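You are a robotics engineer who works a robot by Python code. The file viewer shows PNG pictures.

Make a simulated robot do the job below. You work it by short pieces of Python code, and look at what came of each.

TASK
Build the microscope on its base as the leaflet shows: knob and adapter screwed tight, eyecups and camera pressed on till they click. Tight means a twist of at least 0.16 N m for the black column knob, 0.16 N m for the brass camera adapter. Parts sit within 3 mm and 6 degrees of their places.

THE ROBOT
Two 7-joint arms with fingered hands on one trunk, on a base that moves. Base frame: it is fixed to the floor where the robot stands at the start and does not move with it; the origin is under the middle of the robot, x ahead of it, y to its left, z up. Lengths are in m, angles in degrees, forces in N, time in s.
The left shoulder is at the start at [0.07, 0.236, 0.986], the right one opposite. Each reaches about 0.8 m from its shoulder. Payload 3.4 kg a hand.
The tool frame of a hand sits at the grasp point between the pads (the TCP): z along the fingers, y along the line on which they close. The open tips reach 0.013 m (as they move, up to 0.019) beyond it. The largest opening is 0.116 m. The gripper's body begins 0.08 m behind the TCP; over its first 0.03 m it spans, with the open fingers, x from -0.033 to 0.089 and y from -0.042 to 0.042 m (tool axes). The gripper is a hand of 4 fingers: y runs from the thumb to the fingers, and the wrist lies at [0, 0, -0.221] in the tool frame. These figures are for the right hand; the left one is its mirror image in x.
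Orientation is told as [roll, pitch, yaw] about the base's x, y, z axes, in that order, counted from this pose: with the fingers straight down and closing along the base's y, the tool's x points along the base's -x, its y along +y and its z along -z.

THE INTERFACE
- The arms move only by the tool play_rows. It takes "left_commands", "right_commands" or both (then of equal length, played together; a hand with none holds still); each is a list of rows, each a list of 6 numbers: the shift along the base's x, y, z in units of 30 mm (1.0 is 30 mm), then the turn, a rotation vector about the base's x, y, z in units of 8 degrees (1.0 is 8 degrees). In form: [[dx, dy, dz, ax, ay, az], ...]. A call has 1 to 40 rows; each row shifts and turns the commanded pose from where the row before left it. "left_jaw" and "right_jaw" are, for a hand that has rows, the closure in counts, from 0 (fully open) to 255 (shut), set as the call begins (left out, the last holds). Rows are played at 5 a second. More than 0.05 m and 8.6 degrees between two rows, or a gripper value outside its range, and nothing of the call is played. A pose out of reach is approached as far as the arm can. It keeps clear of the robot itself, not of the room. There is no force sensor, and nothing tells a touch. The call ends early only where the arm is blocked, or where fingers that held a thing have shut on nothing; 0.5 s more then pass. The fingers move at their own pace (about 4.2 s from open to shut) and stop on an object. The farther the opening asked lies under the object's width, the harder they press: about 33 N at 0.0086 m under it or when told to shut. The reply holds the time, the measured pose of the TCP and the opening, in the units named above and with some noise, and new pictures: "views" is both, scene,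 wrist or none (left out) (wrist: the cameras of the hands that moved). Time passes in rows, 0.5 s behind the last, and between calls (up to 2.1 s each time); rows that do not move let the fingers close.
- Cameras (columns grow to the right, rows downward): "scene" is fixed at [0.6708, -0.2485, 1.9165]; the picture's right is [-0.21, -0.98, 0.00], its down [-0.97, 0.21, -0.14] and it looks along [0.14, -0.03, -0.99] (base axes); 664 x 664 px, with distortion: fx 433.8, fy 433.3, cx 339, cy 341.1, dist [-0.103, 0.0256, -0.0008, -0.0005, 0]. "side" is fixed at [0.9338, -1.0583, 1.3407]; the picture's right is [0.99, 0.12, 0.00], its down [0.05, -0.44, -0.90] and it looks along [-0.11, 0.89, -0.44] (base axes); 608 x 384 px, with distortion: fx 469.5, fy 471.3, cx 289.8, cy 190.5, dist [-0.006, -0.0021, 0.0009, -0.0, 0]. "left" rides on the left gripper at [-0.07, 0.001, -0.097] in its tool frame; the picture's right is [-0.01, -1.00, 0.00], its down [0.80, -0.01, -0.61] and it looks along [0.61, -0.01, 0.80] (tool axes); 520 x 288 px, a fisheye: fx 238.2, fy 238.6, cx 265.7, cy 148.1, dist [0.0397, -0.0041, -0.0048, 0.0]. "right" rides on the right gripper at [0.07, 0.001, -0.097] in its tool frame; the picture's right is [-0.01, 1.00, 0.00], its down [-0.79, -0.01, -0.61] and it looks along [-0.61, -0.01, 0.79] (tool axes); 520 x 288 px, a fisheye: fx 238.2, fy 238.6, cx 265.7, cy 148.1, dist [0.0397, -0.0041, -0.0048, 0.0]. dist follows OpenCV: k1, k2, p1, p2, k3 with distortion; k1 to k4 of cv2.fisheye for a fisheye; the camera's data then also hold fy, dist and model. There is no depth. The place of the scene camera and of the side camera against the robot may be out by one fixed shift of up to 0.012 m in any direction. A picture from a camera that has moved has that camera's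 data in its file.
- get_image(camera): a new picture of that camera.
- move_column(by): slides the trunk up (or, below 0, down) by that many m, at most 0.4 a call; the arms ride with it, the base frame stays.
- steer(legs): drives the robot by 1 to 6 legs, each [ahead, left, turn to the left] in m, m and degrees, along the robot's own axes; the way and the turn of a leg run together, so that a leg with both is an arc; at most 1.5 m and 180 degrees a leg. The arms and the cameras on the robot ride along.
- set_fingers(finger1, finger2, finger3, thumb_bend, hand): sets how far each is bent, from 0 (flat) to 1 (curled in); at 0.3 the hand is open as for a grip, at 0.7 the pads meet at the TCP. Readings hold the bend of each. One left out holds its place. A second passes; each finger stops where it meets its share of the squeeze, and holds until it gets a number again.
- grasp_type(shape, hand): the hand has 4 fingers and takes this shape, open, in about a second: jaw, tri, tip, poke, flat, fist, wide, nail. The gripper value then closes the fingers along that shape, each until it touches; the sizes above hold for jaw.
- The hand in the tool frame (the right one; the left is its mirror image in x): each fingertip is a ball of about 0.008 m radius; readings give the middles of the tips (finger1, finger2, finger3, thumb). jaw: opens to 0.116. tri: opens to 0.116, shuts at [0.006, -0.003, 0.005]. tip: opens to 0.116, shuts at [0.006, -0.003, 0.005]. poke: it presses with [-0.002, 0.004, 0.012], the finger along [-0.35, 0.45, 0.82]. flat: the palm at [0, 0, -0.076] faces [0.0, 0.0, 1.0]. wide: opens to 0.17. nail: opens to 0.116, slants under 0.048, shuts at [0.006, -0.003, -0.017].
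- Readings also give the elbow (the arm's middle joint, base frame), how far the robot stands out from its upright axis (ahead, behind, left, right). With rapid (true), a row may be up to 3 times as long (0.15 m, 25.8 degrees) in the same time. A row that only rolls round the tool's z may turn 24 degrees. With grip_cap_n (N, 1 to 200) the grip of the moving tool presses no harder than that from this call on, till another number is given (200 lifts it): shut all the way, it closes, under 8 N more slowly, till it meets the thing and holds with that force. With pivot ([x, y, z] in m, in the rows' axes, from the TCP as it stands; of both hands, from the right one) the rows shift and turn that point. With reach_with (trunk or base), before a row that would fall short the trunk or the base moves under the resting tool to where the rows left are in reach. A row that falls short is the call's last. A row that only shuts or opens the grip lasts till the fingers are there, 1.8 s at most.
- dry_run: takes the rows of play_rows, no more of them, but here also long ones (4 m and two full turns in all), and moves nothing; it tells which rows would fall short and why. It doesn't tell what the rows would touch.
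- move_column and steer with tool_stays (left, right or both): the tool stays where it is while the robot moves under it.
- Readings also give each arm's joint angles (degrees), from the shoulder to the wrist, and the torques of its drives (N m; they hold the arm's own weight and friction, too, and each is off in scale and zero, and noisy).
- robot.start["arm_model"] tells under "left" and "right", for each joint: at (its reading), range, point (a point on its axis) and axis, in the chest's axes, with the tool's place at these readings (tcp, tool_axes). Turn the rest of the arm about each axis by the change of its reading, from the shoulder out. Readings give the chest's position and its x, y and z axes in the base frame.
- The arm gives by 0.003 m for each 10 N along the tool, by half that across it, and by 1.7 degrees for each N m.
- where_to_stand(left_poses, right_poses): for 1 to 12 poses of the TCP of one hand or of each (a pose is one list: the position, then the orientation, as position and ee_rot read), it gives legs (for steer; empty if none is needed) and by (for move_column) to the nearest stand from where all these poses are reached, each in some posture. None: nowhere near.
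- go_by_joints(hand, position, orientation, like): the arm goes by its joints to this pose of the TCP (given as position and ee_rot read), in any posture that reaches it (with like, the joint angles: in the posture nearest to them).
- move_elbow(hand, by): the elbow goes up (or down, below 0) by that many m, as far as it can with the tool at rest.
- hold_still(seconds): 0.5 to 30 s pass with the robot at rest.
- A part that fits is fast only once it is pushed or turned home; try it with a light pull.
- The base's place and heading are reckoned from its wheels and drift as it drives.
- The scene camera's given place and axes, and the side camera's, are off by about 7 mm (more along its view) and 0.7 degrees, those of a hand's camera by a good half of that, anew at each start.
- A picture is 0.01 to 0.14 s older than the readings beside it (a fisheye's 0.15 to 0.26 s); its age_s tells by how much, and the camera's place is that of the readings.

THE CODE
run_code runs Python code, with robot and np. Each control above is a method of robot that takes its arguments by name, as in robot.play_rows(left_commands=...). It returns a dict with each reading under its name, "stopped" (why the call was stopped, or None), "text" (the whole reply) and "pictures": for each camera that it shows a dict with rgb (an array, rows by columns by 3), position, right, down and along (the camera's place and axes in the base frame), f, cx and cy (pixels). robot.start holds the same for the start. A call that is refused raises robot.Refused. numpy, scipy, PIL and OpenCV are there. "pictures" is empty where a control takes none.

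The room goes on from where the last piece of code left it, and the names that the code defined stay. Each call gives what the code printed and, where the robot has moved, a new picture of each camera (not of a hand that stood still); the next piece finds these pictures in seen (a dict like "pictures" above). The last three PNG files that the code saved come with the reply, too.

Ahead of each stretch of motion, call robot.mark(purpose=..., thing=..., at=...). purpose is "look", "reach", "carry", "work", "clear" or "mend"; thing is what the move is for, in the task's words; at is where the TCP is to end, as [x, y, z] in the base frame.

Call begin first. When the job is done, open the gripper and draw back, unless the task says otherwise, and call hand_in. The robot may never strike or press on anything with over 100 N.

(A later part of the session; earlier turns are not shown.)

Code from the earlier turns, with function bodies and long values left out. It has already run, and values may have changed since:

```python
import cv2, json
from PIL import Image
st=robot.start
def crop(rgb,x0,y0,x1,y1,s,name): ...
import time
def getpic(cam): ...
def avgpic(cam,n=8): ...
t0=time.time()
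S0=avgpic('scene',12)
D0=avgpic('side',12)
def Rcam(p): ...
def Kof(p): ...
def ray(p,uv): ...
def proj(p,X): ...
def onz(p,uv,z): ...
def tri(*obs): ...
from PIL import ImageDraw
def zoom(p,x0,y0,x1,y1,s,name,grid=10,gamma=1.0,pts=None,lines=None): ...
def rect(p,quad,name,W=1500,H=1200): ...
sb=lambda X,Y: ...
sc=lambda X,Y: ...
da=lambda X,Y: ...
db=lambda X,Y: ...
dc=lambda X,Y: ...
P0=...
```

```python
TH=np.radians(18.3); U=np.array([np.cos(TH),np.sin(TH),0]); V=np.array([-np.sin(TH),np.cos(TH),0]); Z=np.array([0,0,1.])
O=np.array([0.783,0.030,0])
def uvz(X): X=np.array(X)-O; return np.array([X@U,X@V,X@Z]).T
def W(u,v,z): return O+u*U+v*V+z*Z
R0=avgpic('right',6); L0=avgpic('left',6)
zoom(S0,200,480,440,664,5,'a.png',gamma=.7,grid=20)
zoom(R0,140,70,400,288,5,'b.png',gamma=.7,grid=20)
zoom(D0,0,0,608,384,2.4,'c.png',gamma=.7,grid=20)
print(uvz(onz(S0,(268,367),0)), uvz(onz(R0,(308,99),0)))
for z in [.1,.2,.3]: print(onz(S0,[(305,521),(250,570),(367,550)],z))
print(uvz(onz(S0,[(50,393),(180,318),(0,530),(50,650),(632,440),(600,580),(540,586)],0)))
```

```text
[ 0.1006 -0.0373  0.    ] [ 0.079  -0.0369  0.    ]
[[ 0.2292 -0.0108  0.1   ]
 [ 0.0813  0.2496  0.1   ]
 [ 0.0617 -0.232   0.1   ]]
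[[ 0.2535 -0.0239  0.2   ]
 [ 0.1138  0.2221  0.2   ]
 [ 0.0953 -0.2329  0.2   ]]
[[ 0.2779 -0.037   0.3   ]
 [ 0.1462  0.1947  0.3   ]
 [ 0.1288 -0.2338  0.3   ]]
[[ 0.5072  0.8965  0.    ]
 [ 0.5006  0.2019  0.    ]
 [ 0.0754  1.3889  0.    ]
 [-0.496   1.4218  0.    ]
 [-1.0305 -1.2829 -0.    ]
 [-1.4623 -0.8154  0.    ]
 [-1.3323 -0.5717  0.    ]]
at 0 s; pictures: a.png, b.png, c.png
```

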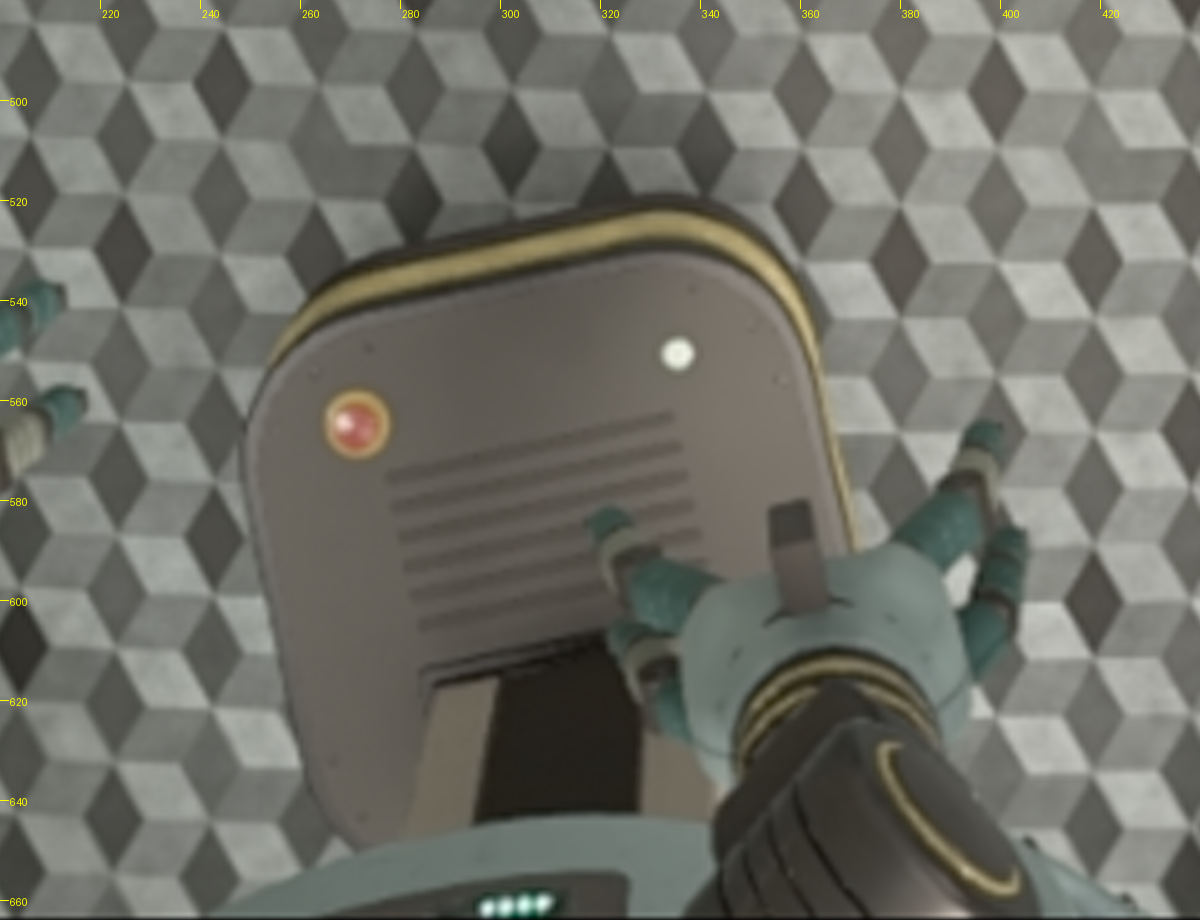

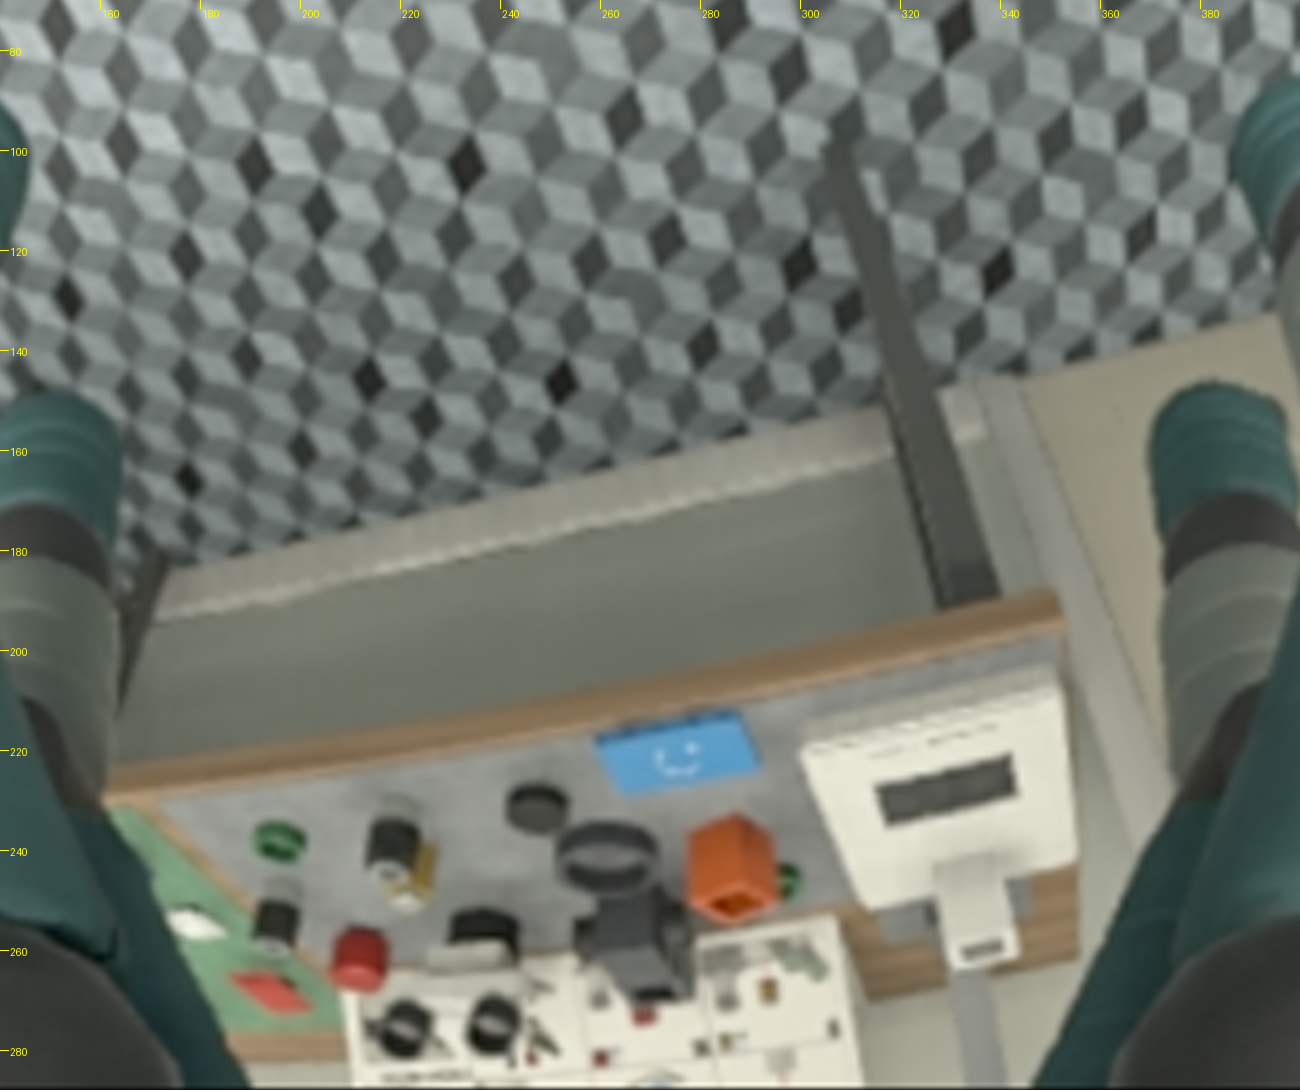

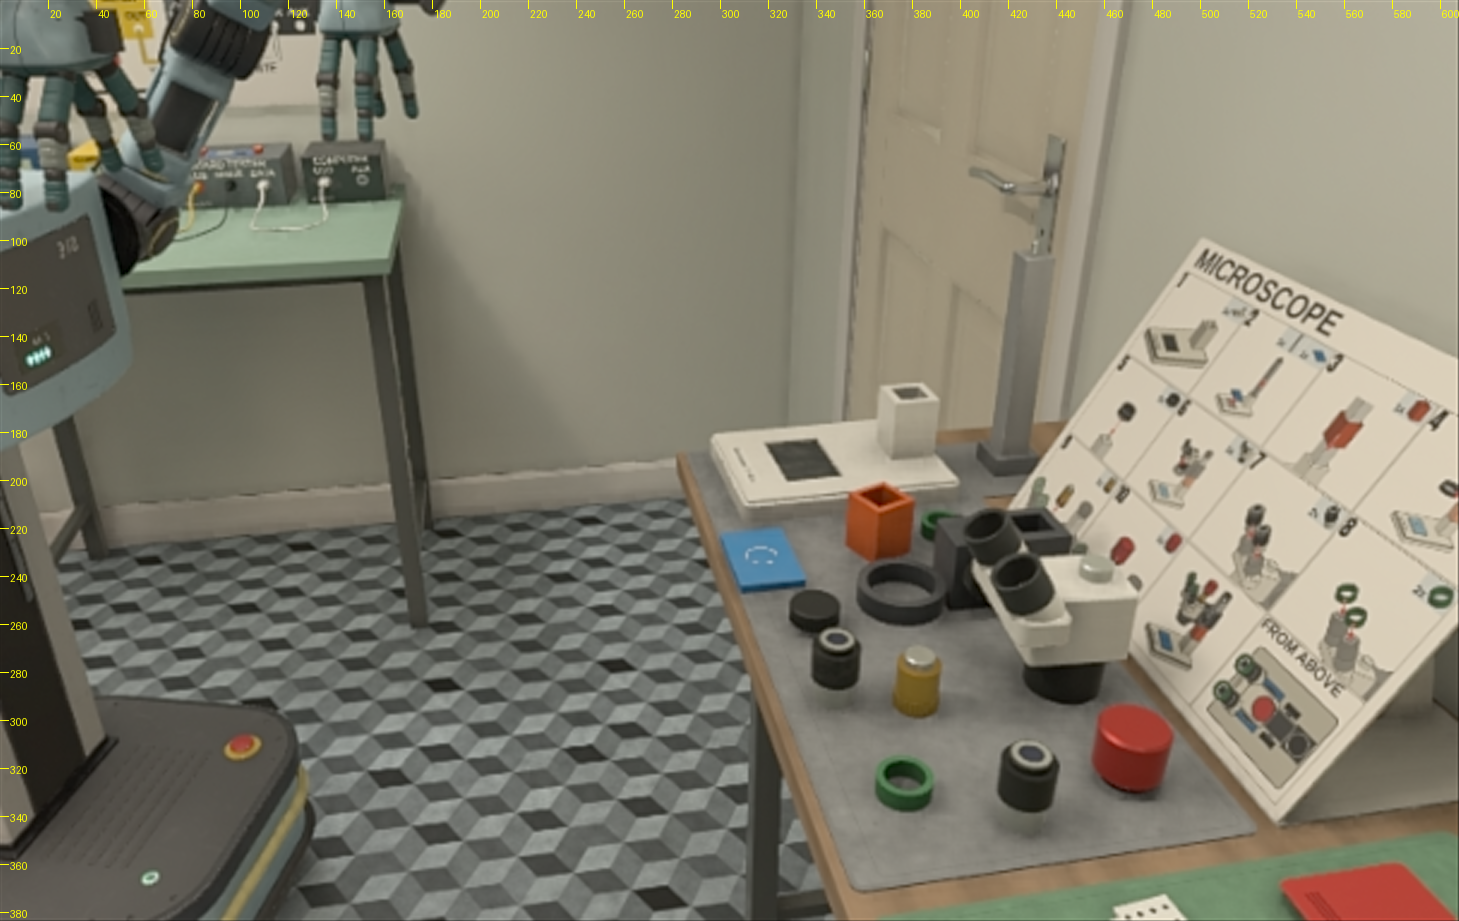

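```python
from scipy.spatial.transform import Rotation as Rot
from scipy.optimize import least_squares
RD=np.diag([-1.,1,-1])
def Rof(rpy): return Rot.from_euler('xyz',rpy,degrees=True).as_matrix()@RD
def rpyof(R): return Rot.from_matrix(R@RD).as_euler('xyz',degrees=True)
def rv(v,deg=None):
    v=np.array(v,float)
    if deg is not None: v=v/np.linalg.norm(v)*np.radians(deg)
    return Rot.from_rotvec(v).as_matrix()
def Rt(yaw=0,tilt=0,roll=0):
    "yaw from table's u; tilt: fingers lean ahead; roll about tool's -z"
    return rv(Z,np.degrees(TH)+yaw)@rv([0,-1,0],tilt)@rv(Z,roll)@RD
AM=st['arm_model']
def fk(h,q):
    m=AM[h]; R=np.eye(3); t=np.zeros(3); pts=[]
    for i in range(7):
        a=np.array(m['axis'][i]);p=np.array(m['point'][i]); pts.append(R@p+t)
        Ri=rv(a,q[i]-m['at'][i]); t=t+R@(p-Ri@p); R=R@Ri
    return R@np.array(m['tcp'])+t, R@np.array(m['tool_axes']).T, np.array(pts)
def ik(h,p,R,q0,cp,cR):
    rg=np.array(AM[h]['range'])
    pl=cR.T@(p-cp); Rl=cR.T@R
    def f(q):
        a,b,_=fk(h,q); return np.r_[(a-pl)*1000,np.degrees(Rot.from_matrix(b.T@Rl).as_rotvec())*3,0.01*(q-q0)]
    s=least_squares(f,np.clip(q0,rg[:,0]+1,rg[:,1]-1),bounds=(rg[:,0],rg[:,1]))
    return s.x,np.abs(s.fun[:6]).max(),cp+cR@fk(h,s.x)[2][3]
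cp=W(-0.28,-0.10,1.31); cR=rv(Z,18.3)
poses={'col':(W(.333,-.105,.99),Rt(0,60)),'colup':(W(.2255,-.088,1.08),Rt(0,60)),'plate':(W(.034,-.242,.82),Rt()),'plate2':(W(.115,-.088,.84),Rt()),
'collar':(W(.1435,-.238,.84),Rt(21,45)),'collar2':(W(.2255,-.088,1.11),Rt(0,45)),'arm':(W(.2,-.324,.86),Rt()),'arm2':(W(.18,-.088,1.13),Rt()),
'knob':(W(.2255,-.088,1.08),Rt()),'head':(W(.21,-.452,.89),Rt()),'ep':(W(.04,-.057,1.09),Rt(0,28)),'cam':(W(.21,-.553,.84),Rt()),'cam2':(W(.135,-.088,1.14),Rt())}
for k,(p,R) in poses.items():
    q,e,el=ik('right',p,R,np.array([20,60,0,80,-30,70,60.]),cp,cR); print(k,q.round(),round(e,2),uvz(el))
for i in range(3):
    p,_=getpic('right'); print(p['position'],p['along'])
pr=np.array(st['right_position']); Rr=Rof(st['right_ee_rot'])
pts=[pr+Rr@np.array(a) for a in st['right_fingertips']+[[0,0,-.221],[0.07,0,-.097],[0,0,-.08],[-.033,0,-.1]]]
pl=np.array(st['left_position'])
pts+=[pl+Rr@np.array(a) for a in st['left_fingertips']+[[0,0,-.221],[-0.07,0,-.097],[0,0,-.08]]]
zoom(S0,60,500,440,664,4,'a.png',gamma=.7,grid=20,pts=proj(S0,pts))
```

```text
col [   4.  -23.   -3.   85. -164.   22.   57.] 55.78 [-0.1674 -0.2272  1.0616]
colup [  66.   19.  -85.  112. -164.   93.  172.] 24.09 [ 0.0342 -0.3966  1.2045]
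plate [   7.   34.  -50.  111. -153.   88.  142.] 0.01 [-0.1631 -0.4718  1.0767]
plate2 [  35.    8.  -67.   80. -145.   89.  151.] 0.01 [-0.0455 -0.3453  1.0919]
collar [ -25.  -23.    7.  110. -164.   47.   39.] 0.39 [-0.2923 -0.2321  1.0686]
collar2 [  56.   13.  -68.  110. -164.  102.  162.] 0.01 [ 0.0208 -0.3728  1.1692]
arm [  35.   35.  -51.   83. -132.   85.  124.] 0.01 [-0.061  -0.4746  1.1276]
arm2 [  75.    8.  -64.   85. -109.  111.  160.] 0.0 [ 0.0558 -0.3471  1.2498]
knob [  72.    5.  -66.   71. -114.  104.  150.] 0.0 [ 0.0533 -0.3315  1.2386]
head [  35.   48.  -44.   79. -122.   84.  109.] 0.01 [-0.0815 -0.5259  1.161 ]
ep [  45.   10.  -72.  131. -156.  115.  172.] 27.94 [-0.0121 -0.3576  1.123 ]
cam [  38.   48.  -48.   56. -117.   72.   90.] 0.0 [-0.0748 -0.5254  1.1665]
cam2 [  73.   10.  -63.   96. -105.  114.  169.] 0.0 [ 0.0537 -0.357   1.2435]
[ 0.2781 -0.2193  1.2384] [ 0.6063 -0.005  -0.7952]
[ 0.2781 -0.2193  1.2384] [ 0.6063 -0.005  -0.7952]
[ 0.2781 -0.2193  1.2384] [ 0.6063 -0.005  -0.7952]
at 0 s; pictures: a.png
```

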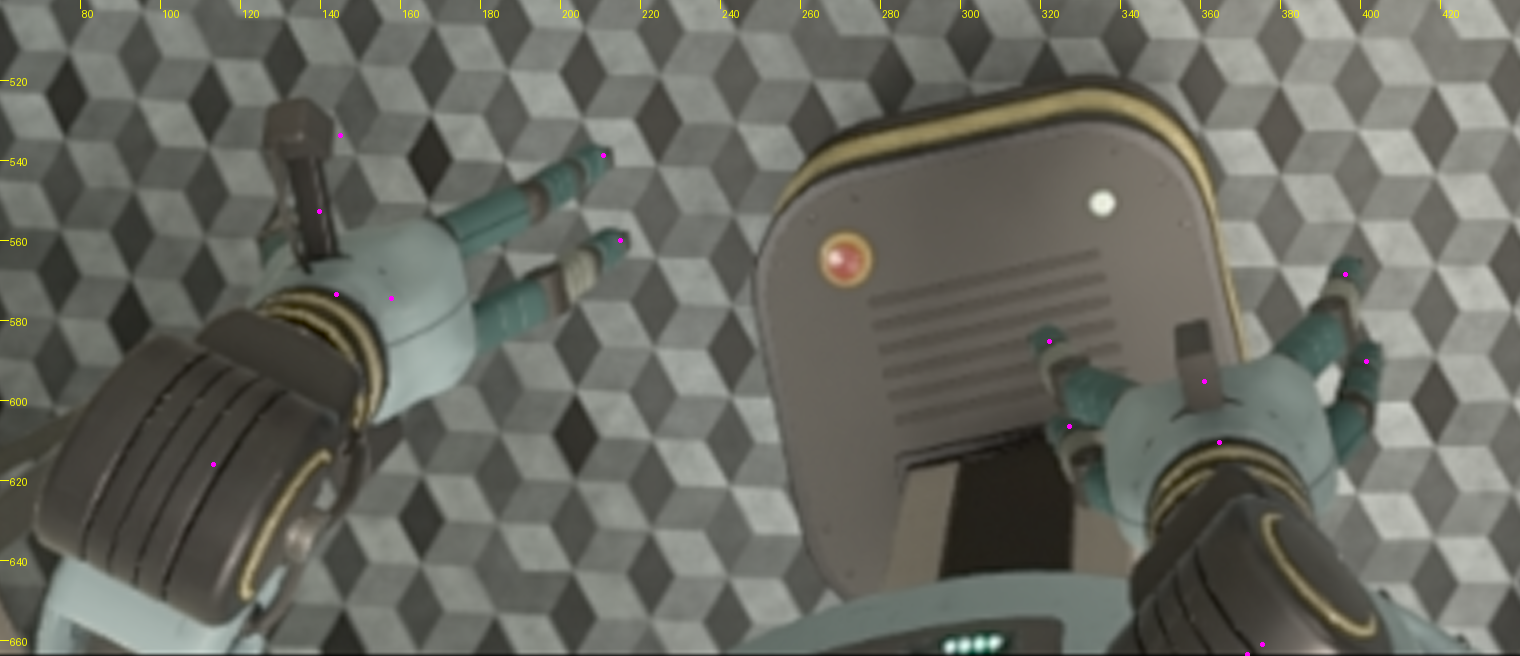

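```python
def ikm(h,p,R,q0,cp,cR):
    rg=np.array(AM[h]['range']); pl=cR.T@(p-cp); Rl=cR.T@R
    def f(q):
        a,b,_=fk(h,q); mg=np.minimum(q-rg[:,0],rg[:,1]-q); mg[3]=min(q[3]-25,144-q[3])
        return np.r_[(a-pl)*1000,np.degrees(Rot.from_matrix(b.T@Rl).as_rotvec())*3,np.exp(-mg/15)]
    s=least_squares(f,np.clip(q0,rg[:,0]+1,rg[:,1]-1),bounds=(rg[:,0],rg[:,1]),max_nfev=60)
    return s.x,np.abs(s.fun[:6]).max(),cp+cR@fk(h,s.x)[2][3]
poses['col']=(W(.333,-.105,1.01),Rt(45,0)); poses['colup']=(W(.2255,-.088,1.11),Rt(45,0))
poses['collar3']=(W(.2255,-.088,.93),Rt(0,45))
for (su,sv,sz) in [(-0.26,-0.08,1.33),(-0.30,0.0,1.33)]:
  print(su,sv,sz)
  cp=W(su,sv,sz)
  for k,(p,R) in poses.items():
    q,e,el=ikm('right',p,R,np.array([30,70,0,80,-80,70,100.]),cp,cR)
    q2,e2,el2=ikm('right',p,R,np.array([30,40,-50,80,60,-70,-50.]),cp,cR)
    print(k,q.round(),round(e,1),uvz(el).round(2),'|',q2.round(),round(e2,1))
```

```text
-0.26 -0.08 1.33
col [ 80.  -7. -94.  27. -92.  80.  80.] 0.1 [ 0.07 -0.25  1.28] | [  80.   -7.  -93.   28.   87.  -80. -100.] 0.1
colup [  98.   14. -101.   81.  -81.   83.  111.] 0.0 [ 0.08 -0.35  1.36] | [ 94.  14. -95.  81.  95. -86. -68.] 0.0
plate [  17.   45.  -66.  111. -146.   77.  152.] 0.0 [-0.12 -0.49  1.13] | [ 23.  47. -73. 111.  36. -75. -25.] 0.0
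plate2 [  35.   13.  -73.   84. -143.   85.  155.] 0.0 [-0.03 -0.35  1.11] | [ 50.  15. -92.  84.  52. -75. -16.] 0.0
collar [ -29.   -8.    1.  109. -160.   41.   51.] 0.0 [-0.3  -0.28  1.08] | [  2.  49. -57. 109. -14. -36. -28.] 0.0
collar2 [  59.   20.  -75.  117. -161.  100.  169.] 0.0 [ 0.04 -0.38  1.2 ] | [  88.   21. -100.  117.   39.  -88.   11.] 0.0
arm [  36.   42.  -59.   85. -127.   78.  126.] 0.0 [-0.05 -0.48  1.16] | [ 41.  44. -66.  85.  57. -75. -52.] 0.0
arm2 [ 106.   17. -104.   94.  -75.   80.  164.] 0.0 [ 0.07 -0.37  1.4 ] | [ 98.  18. -95.  94.  98. -87. -15.] 0.0
knob [  96.   13. -104.   81.  -82.   79.  156.] 0.0 [ 0.08 -0.35  1.35] | [ 91.  14. -97.  81.  92. -84. -23.] 0.0
head [  35.   54.  -50.   81. -118.   77.  109.] 0.0 [-0.07 -0.52  1.19] | [ 34.  54. -50.  81.  62. -77. -71.] 0.0
ep [  38.   15.  -74.  137. -163.  115.  172.] 27.5 [-0.02 -0.36  1.12] | [ 106.    3. -106.  131.   70.  -85.   40.] 0.0
cam [  35.   50.  -49.   55. -114.   68.   87.] 0.0 [-0.07 -0.51  1.19] | [ 30.  46. -34.  55.  56. -73. -96.] 0.0
cam2 [  72.   16.  -66.  104. -103.  111.  172.] 0.1 [ 0.07 -0.37  1.26] | [101.  21. -96. 104. 100. -86.  -7.] 0.0
collar3 [  52.   20.  -89.   97. -164.   77.  172.] 24.5 [ 0.02 -0.38  1.17] | [ 40.  19. -82.  98.  -3. -78.  -7.] 0.0
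-0.3 0.0 1.33
col [ 81.  -6. -98.  14. -85.  78.  65.] 3.6 [ 0.03 -0.18  1.28] | [  79.   -6.  -81.   14.   78.  -80. -116.] 3.6
colup [ 100.   23. -104.   79.  -79.   82.  100.] 0.0 [ 0.03 -0.32  1.37] | [ 91.  24. -91.  79.  91. -90. -80.] 0.0
plate [  20.   54.  -63.  106. -136.   70.  140.] 0.0 [-0.16 -0.44  1.17] | [ 25.  56. -69. 106.  46. -68. -37.] 0.0
plate2 [  39.   25.  -73.   85. -134.   80.  148.] 0.0 [-0.06 -0.33  1.14] | [ 44.  26. -79.  85.  50. -77. -30.] 0.0
collar [ -21.   17.   -2.  102. -147.   38.   65.] 0.0 [-0.3  -0.32  1.08] | [ 10.  59. -60. 102.  -5. -23. -26.] 0.0
collar2 [  58.   36.  -70.  119. -156.   90.  162.] 0.0 [-0.02 -0.37  1.21] | [ 53.  34. -65. 120.  21. -91. -22.] 0.0
arm [  42.   44.  -60.   70. -119.   73.  112.] 0.0 [-0.08 -0.41  1.18] | [ 43.  44. -61.  70.  61. -73. -68.] 0.0
arm2 [ 103.   29. -102.   93.  -79.   83.  153.] 0.0 [ 0.02 -0.34  1.38] | [ 97.  30. -95.  93.  96. -88. -27.] 0.0
knob [  94.   23. -101.   79.  -84.   81.  145.] 0.0 [ 0.03 -0.32  1.34] | [ 84.  24. -87.  79.  85. -89. -35.] 0.0
head [  44.   48.  -51.   55. -115.   75.   90.] 0.0 [-0.08 -0.42  1.2 ] | [ 44.  48. -51.  55.  65. -75. -90.] 0.0
ep [  44.   29.  -68.  142. -151.  115.  172.] 7.2 [-0.05 -0.34  1.16] | [  98.   28. -106.  141.   59.  -88.   26.] 0.0
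cam [  52.   36.  -46.   12. -116.   61.   60.] 10.9 [-0.03 -0.38  1.2 ] | [  51.   34.  -27.   12.   46.  -62. -121.] 10.9
cam2 [ 108.   33. -105.  105.  -77.   82.  159.] 0.0 [ 0.   -0.36  1.4 ] | [101.  34. -97. 105.  99. -87. -20.] 0.0
collar3 [  54.   33.  -89.   99. -164.   67.  172.] 15.7 [-0.03 -0.36  1.19] | [ 32.  29. -67. 100.  -2. -69. -19.] 0.0
at 0 s; pictures: none, as the robot has not moved
```

```python
SU,SV=-0.27,-0.08
stand=W(SU,SV,0); Rs=rv(Z,18.3)
def rel(p,R): return Rs.T@(p-stand), Rs.T@R
cp=W(SU,SV,1.33)
pL,RL=W(0.15,0.09,1.06),Rt(90,-30)
for q0 in [[60,40,60,100,100,80,0],[60,40,60,100,-60,-80,0]]:
    print(ikm('left',pL,RL,np.array(q0,float),cp,cR))
pR,RR=W(0.08,-0.30,1.12),Rt(0,0)
print(ikm('right',pR,RR,np.array([60,40,-80,100,70,-80,-20.]),cp,cR))
LOG=[]
def show(r,h='right'):
    LOG.append({k:v for k,v in r.items() if k!='pictures'})
    R=Rof(r[h+'_ee_rot'])
    print('t',r['t'],'stop',r['stopped'],'| uvz',uvz(r[h+'_position']),'rpy_t',rpyof(rv(Z,-np.degrees(TH))@R).round(1),'w',r[h+'_width'])
    print('   q',r[h+'_joint angles'],'tau',r[h+'_joint torques'],'chest',r['chest position'])
robot.mark(purpose='reach',thing='microscope parts on the bench',at=list(pR))
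r=robot.move_column(by=0.34); show(r); show(r,'left')
```

```text
(array([121.8463, -23.    , 147.    , 107.5727,  81.9646,  77.9197, -67.7035]), np.float64(19.255539835283187), array([0.7907, 0.1003, 1.4463]))
(array([121.8574, -23.    , 147.    , 107.5779, -98.0388, -77.8942, 112.3009]), np.float64(19.17954398717076), array([0.7907, 0.1003, 1.4463]))
(array([ 109.7358,   68.0487, -108.4597,  133.2982,   95.3838,  -85.0156,  -26.1797]), np.float64(0.004548226678722505), array([ 0.8834, -0.5255,  1.3652]))
t 4.5 stop None | uvz [-0.4919 -0.1023  1.48  ] rpy_t [  0.1   0.1 -18.3] w 0.116
   q [-7.6, 146.5, 47.1, 84.3, -30.6, 113.0, 127.0] tau [5.82, 3.42, 3.03, -3.86, 0.06, 0.09, -0.03] chest [0.003, -0.0005, 1.3267]
t 4.5 stop None | uvz [-0.2842  0.1586  1.4735] rpy_t [  0.1   0.  -18.3] w 0.116
   q [146.3, 4.8, -122.6, 44.6, -33.9, 114.8, -54.2] tau [9.92, 1.34, 2.06, -3.85, -0.03, 0.05, 0.02] chest [0.003, -0.0005, 1.3267]
at 5 s; pictures: scene, right, left, side
```

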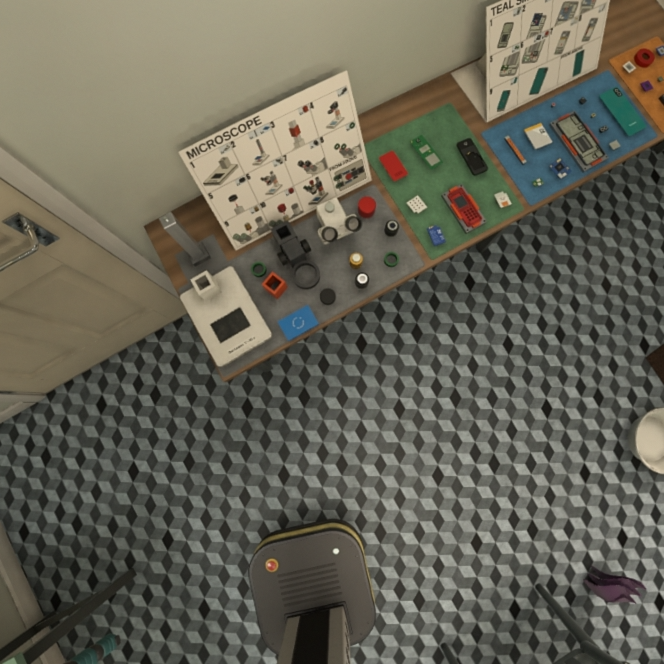

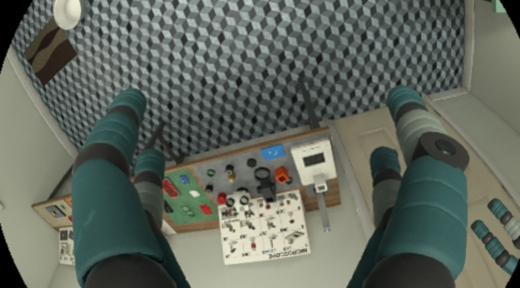

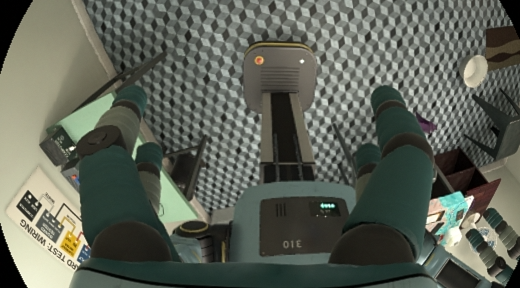

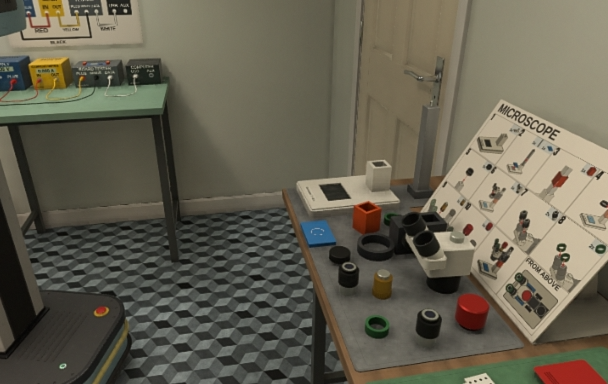

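```python
R1=avgpic('right',4)
for q0 in [[60,40,-80,100,-90,70,0],[60,40,-80,100,-90,70,-120],[60,40,-80,100,-90,70,120],[60,40,-80,100,60,-60,0],[60,40,-80,100,60,-60,120],[60,40,-80,100,60,-60,-120]]:
    q,e,el=ikm('left',pL,RL,np.array(q0,float),cp,cR); print(q.round(),round(e,1),uvz(el))
print(ik('right',pR,RR,np.array([50,50,-70,130,50,-90,-20.]),cp,cR))
```

```text
[ 65.  67. -76. 114. -80.  65.  40.] 0.0 [-0.0804  0.3983  1.2806]
[ 68.  68. -80. 114. -79.  64.  40.] 0.0 [-0.0791  0.3988  1.2867]
[ 73.  68. -85. 114. -77.  62.  39.] 0.0 [-0.0773  0.3992  1.2947]
[  82.   68.  -95.  114.  105.  -59. -141.] 0.0 [-0.074   0.3992  1.3094]
[ 118.   54. -147.  103.  155.  -44.  172.] 34.4 [-0.0363  0.3678  1.39  ]
[  56.   66.  -65.  114.   97.  -68. -139.] 0.0 [-0.0836  0.396   1.2645]
(array([  58.8066,   64.8385,  -54.8168,  133.2888,   85.1179, -103.3678,  -26.1029]), np.float64(0.000916077636636814), array([ 0.8847, -0.5189,  1.2737]))
at 5 s; pictures: none, as the robot has not moved
```

```python
p,R=rel(pL,RL)
robot.mark(purpose='reach',thing='microscope base (left hand stands by)',at=list(p))
r=robot.go_by_joints(hand='left',position=list(p),orientation=list(rpyof(R)),like=[65,67,-76,114,-80,65,40]); show(r,'left')
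pR,RR=W(0.10,-0.28,1.12),Rt(0,0)
p,R=rel(pR,RR)
robot.mark(purpose='reach',thing='column',at=list(p))
r=robot.go_by_joints(hand='right',position=list(p),orientation=list(rpyof(R)),like=[80,62,-78,128,90,-95,-26]); show(r)
print(r['text'])
```

```text
t 7.8 stop None | uvz [-0.3003  0.2456  1.0606] rpy_t [ 0.2 29.9 72.1] w 0.116
   q [65.2, 68.2, -75.3, 115.4, -79.6, 65.3, 40.9] tau [9.22, 2.38, 5.88, 1.47, 0.37, -0.22, 0.03] chest [0.0029, 0.0012, 1.3252]
t 12.8 stop None | uvz [-0.464  -0.0894  1.1207] rpy_t [  0.2   0.1 -18.2] w 0.1161
   q [78.8, 62.3, -74.8, 129.4, 89.3, -97.1, -23.7] tau [9.54, 1.52, 5.73, 0.57, 0.1, -0.04, 0.04] chest [0.0033, 0.0009, 1.325]
t: 12.8
left_position: [0.4208, 0.1686, 1.0604]
left_ee_rot: [0.2, 29.9, 90.3]
left_width: 0.116
left_shape: jaw
left_bend: [0.3, 0.3, 0.3, 0.3]
left_fingertips: [[-0.0185, 0.066, 0.0049], [0.0191, 0.0656, 0.0052], [0.0188, -0.0664, 0.0053], [-0.0193, -0.0662, 0.0051]]
left_joint angles: [65.2, 68.2, -75.3, 115.4, -79.6, 65.3, 40.9]
left_joint torques: [8.67, 2.01, 5.88, 1.2, 0.32, -0.27, 0.01]
left_elbow: [0.188, 0.4781, 1.2779]
right_position: [0.3705, -0.2006, 1.1207]
right_ee_rot: [0.2, 0.1, 0.1]
right_width: 0.1161
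right_shape: jaw
right_bend: [0.3, 0.3, 0.3, 0.3]
right_fingertips: [[0.0186, 0.0656, 0.005], [-0.019, 0.0665, 0.0054], [-0.0192, -0.0654, 0.0049], [0.0191, -0.0662, 0.0047]]
right_joint angles: [78.8, 62.3, -74.8, 129.4, 89.3, -97.1, -23.7]
right_joint torques: [9.54, 1.52, 5.73, 0.57, 0.1, -0.04, 0.04]
right_elbow: [0.2226, -0.4648, 1.3051]
trunk travel left (down, up): [-0.833, 0.107]
robot x, y, heading: [-0.0006, -0.0015, -0.0]
stands out: [0.496, 0.263, 0.549, 0.531]
chest position: [0.0033, 0.0009, 1.325]
chest axes: [[1.0, 0.0, -0.0023], [0.0, 1.0, -0.0002], [0.0023, 0.0002, 1.0]]
at 13 s; pictures: scene, right, left, side
```

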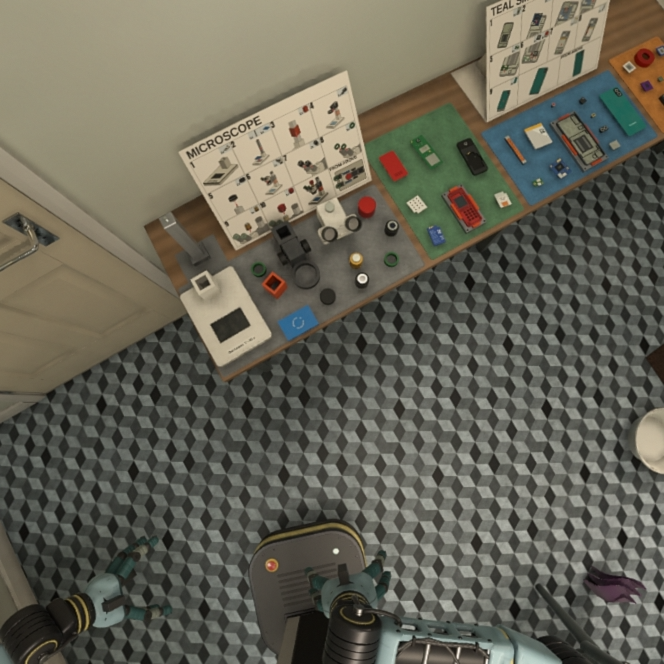

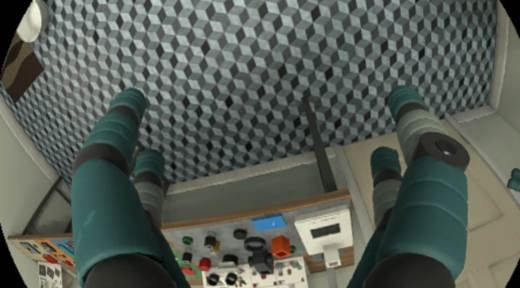

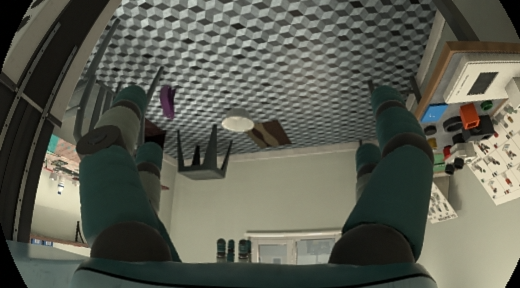

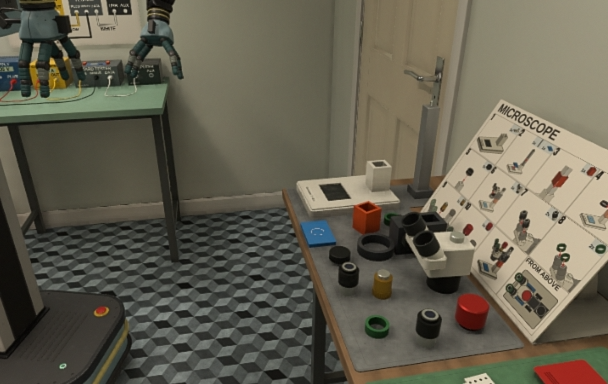

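```python
S1=avgpic('scene',8); D1=avgpic('side',8)
x,y,h=r['robot x, y, heading']
d=stand-np.array([x,y,0]); a=np.radians(18.3)
leg=rv(Z,-9.15)@d/(np.sin(a/2)/(a/2))
print(leg)
robot.mark(purpose='reach',thing='column',at=list(pR))
r=robot.steer(legs=[[leg[0],leg[1],18.3]]); show(r); show(r,'left'); print(r['robot x, y, heading'],stand)
PIC={}
def snap(name,r,cams=('right','left','side'),n=5):
    for c in cams:
        p=avgpic(c,n)
        if c in('left','right'):
            p['tcp']=np.array(r[c+'_position']); p['Rt']=Rof(r[c+'_ee_rot']); p['tips']=np.array(r[c+'_fingertips'])
        p['cam']=c; del p['r']
        PIC[name+'_'+c[0:2]]=p
snap('A',r,('right','left'),8)
zoom(PIC['A_ri'],0,0,520,288,3,'a.png',grid=20,gamma=.8)
zoom(PIC['A_le'],0,0,520,288,3,'b.png',grid=20,gamma=.8)
```

```text
[ 0.527  -0.2163  0.    ]
t 16.8 stop None | uvz [ 0.0921 -0.2839  1.1192] rpy_t [ 0.2  0.  -0.8] w 0.1161
   q [78.8, 62.2, -74.8, 129.3, 89.3, -97.2, -23.7] tau [9.18, 1.54, 5.69, 0.62, 0.06, 0.01, 0.05] chest [0.5491, -0.1291, 1.3261]
t 16.8 stop None | uvz [0.1477 0.0855 1.0606] rpy_t [ 0.3 29.9 89.3] w 0.116
   q [65.2, 68.2, -75.3, 115.3, -79.6, 65.3, 40.9] tau [8.77, 2.42, 5.86, 1.41, 0.25, -0.32, 0.04] chest [0.5491, -0.1291, 1.3261]
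[0.5439, -0.1284, 17.6] [ 0.5518 -0.1307  0.    ]
at 17 s; pictures: scene, right, left, side, a.png, b.png
```

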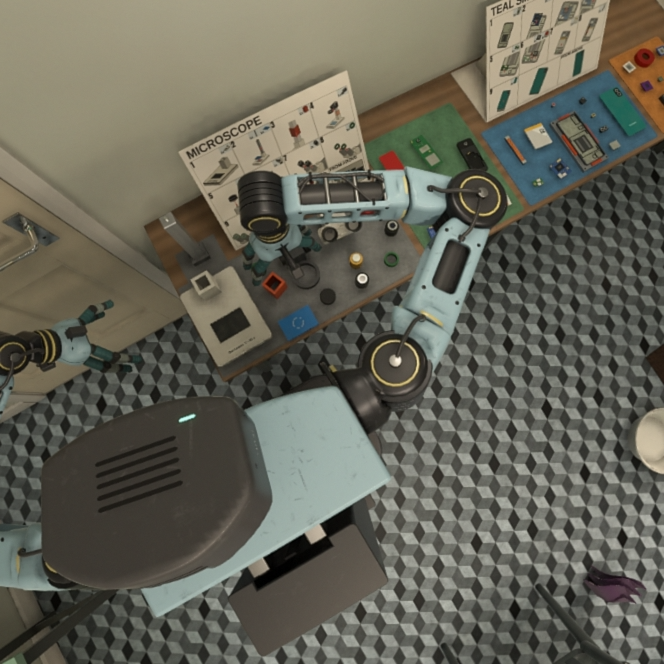

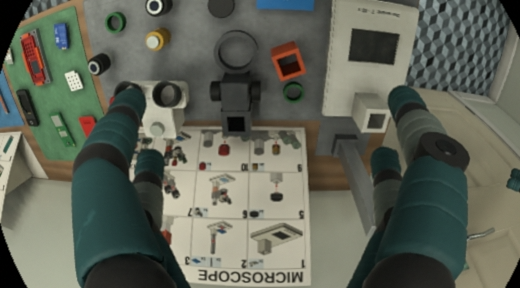

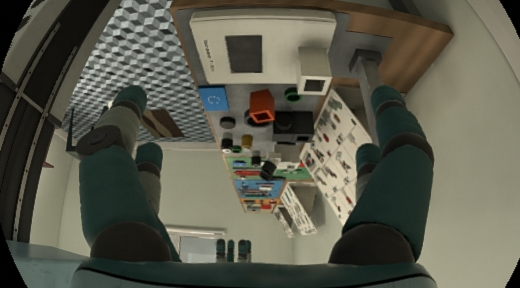

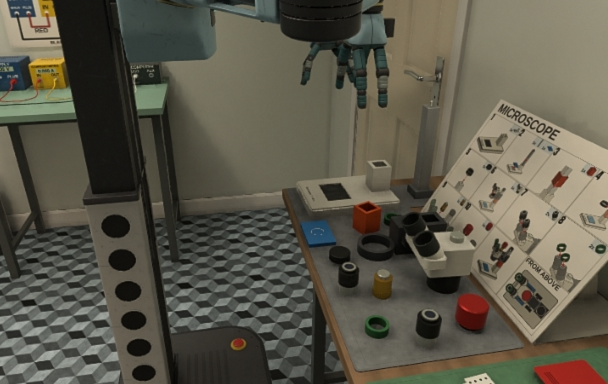

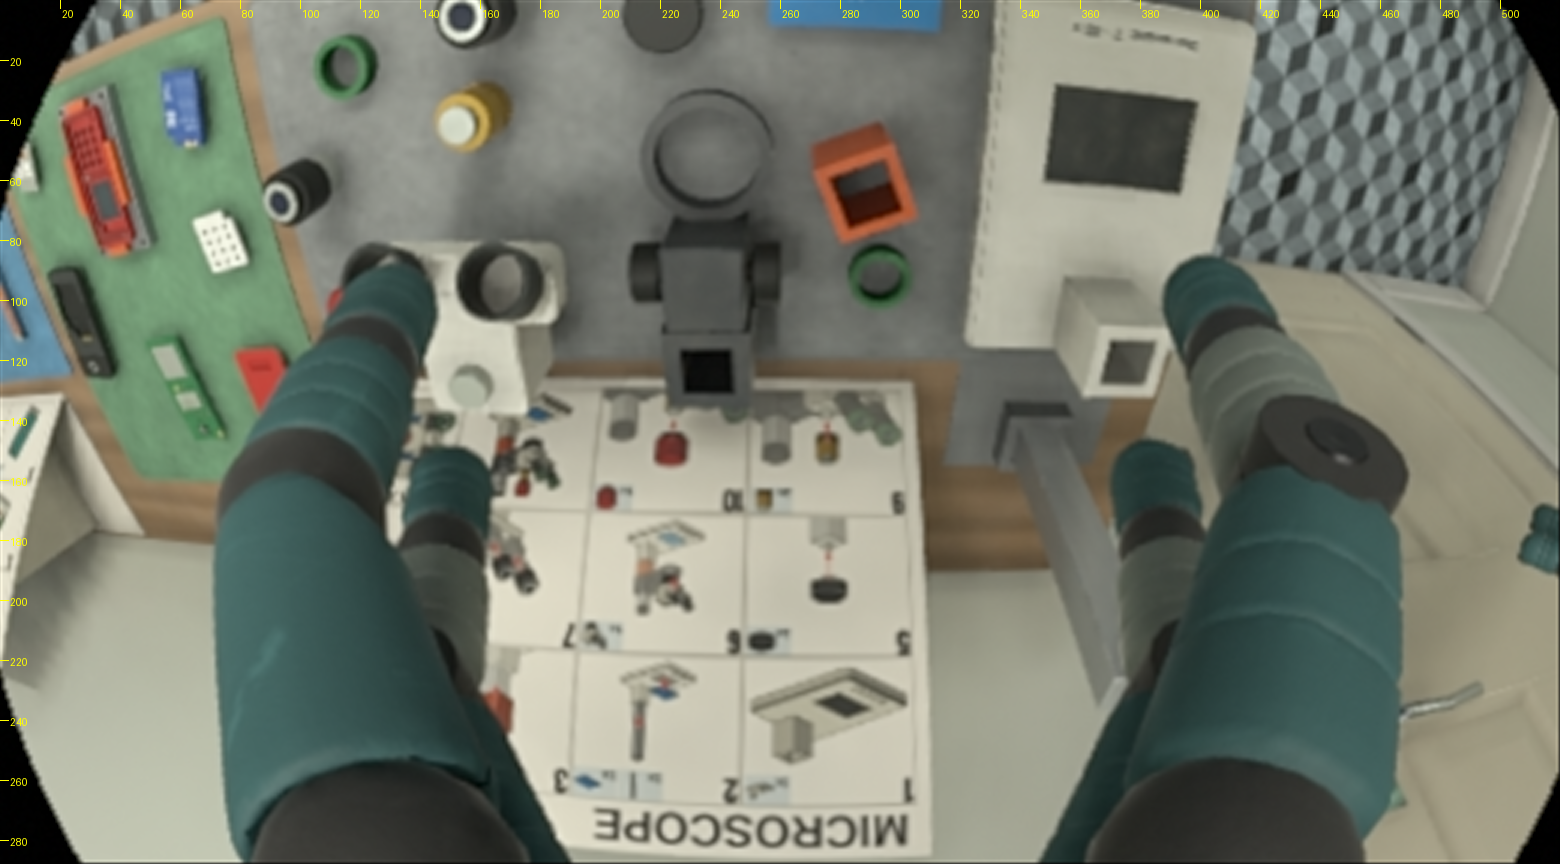

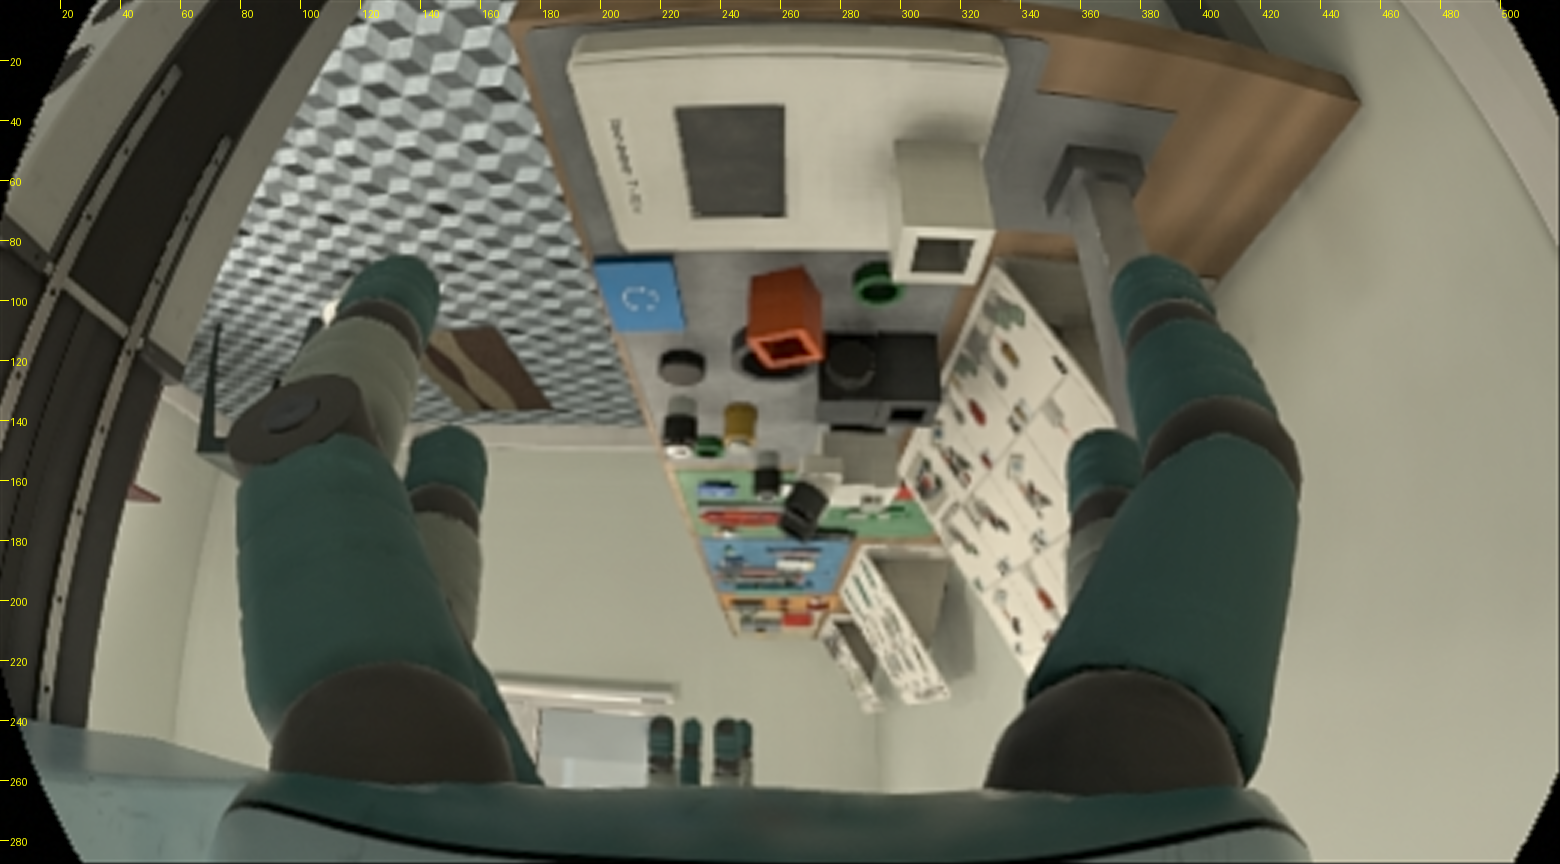

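```python
def mount(p): return p['Rt'].T@(p['position']-p['tcp']), p['Rt'].T@Rcam(p)
print(mount(PIC['A_ri'])); print(mount(PIC['A_le']))
def ballsil(p,c,rad,n=40):
    d=c-p['position']; L=np.linalg.norm(d); d=d/L
    a=np.cross(d,[0.3,0.5,0.8]); a/=np.linalg.norm(a); b=np.cross(d,a)
    t=np.linspace(0,2*np.pi,n); s=rad/L
    return proj(p,c-d*rad*s+rad*np.sqrt(1-s*s)*(np.outer(np.cos(t),a)+np.outer(np.sin(t),b)))
NOMT=np.array([[0.019, 0.066, 0.005], [-0.019, 0.066, 0.005], [-0.019, -0.066, 0.005], [0.019, -0.066, 0.005]])
X0={k:tri((S0,a),(D0,b))[0] for k,(a,b) in P0.items()}
for nm,f in (('A_ri','a.png'),('A_le','b.png')):
    p=PIC[nm]
    zoom(p,90,0,440,200,4.5,f,grid=20,gamma=.8,pts=proj(p,list(X0.values())),lines=[ballsil(p,p['tcp']+p['Rt']@t,.008) for t in NOMT])
```

```text
(array([ 0.0696,  0.0016, -0.0989]), array([[-0.011 , -0.7958, -0.6054],
       [ 0.9999, -0.0088, -0.0066],
       [-0.    , -0.6055,  0.7959]]))
(array([-0.0697,  0.0012, -0.0964]), array([[-0.0112,  0.7949,  0.6067],
       [-0.9999, -0.0082, -0.0077],
       [-0.0011, -0.6067,  0.7949]]))
at 17 s; pictures: a.png, b.png
```

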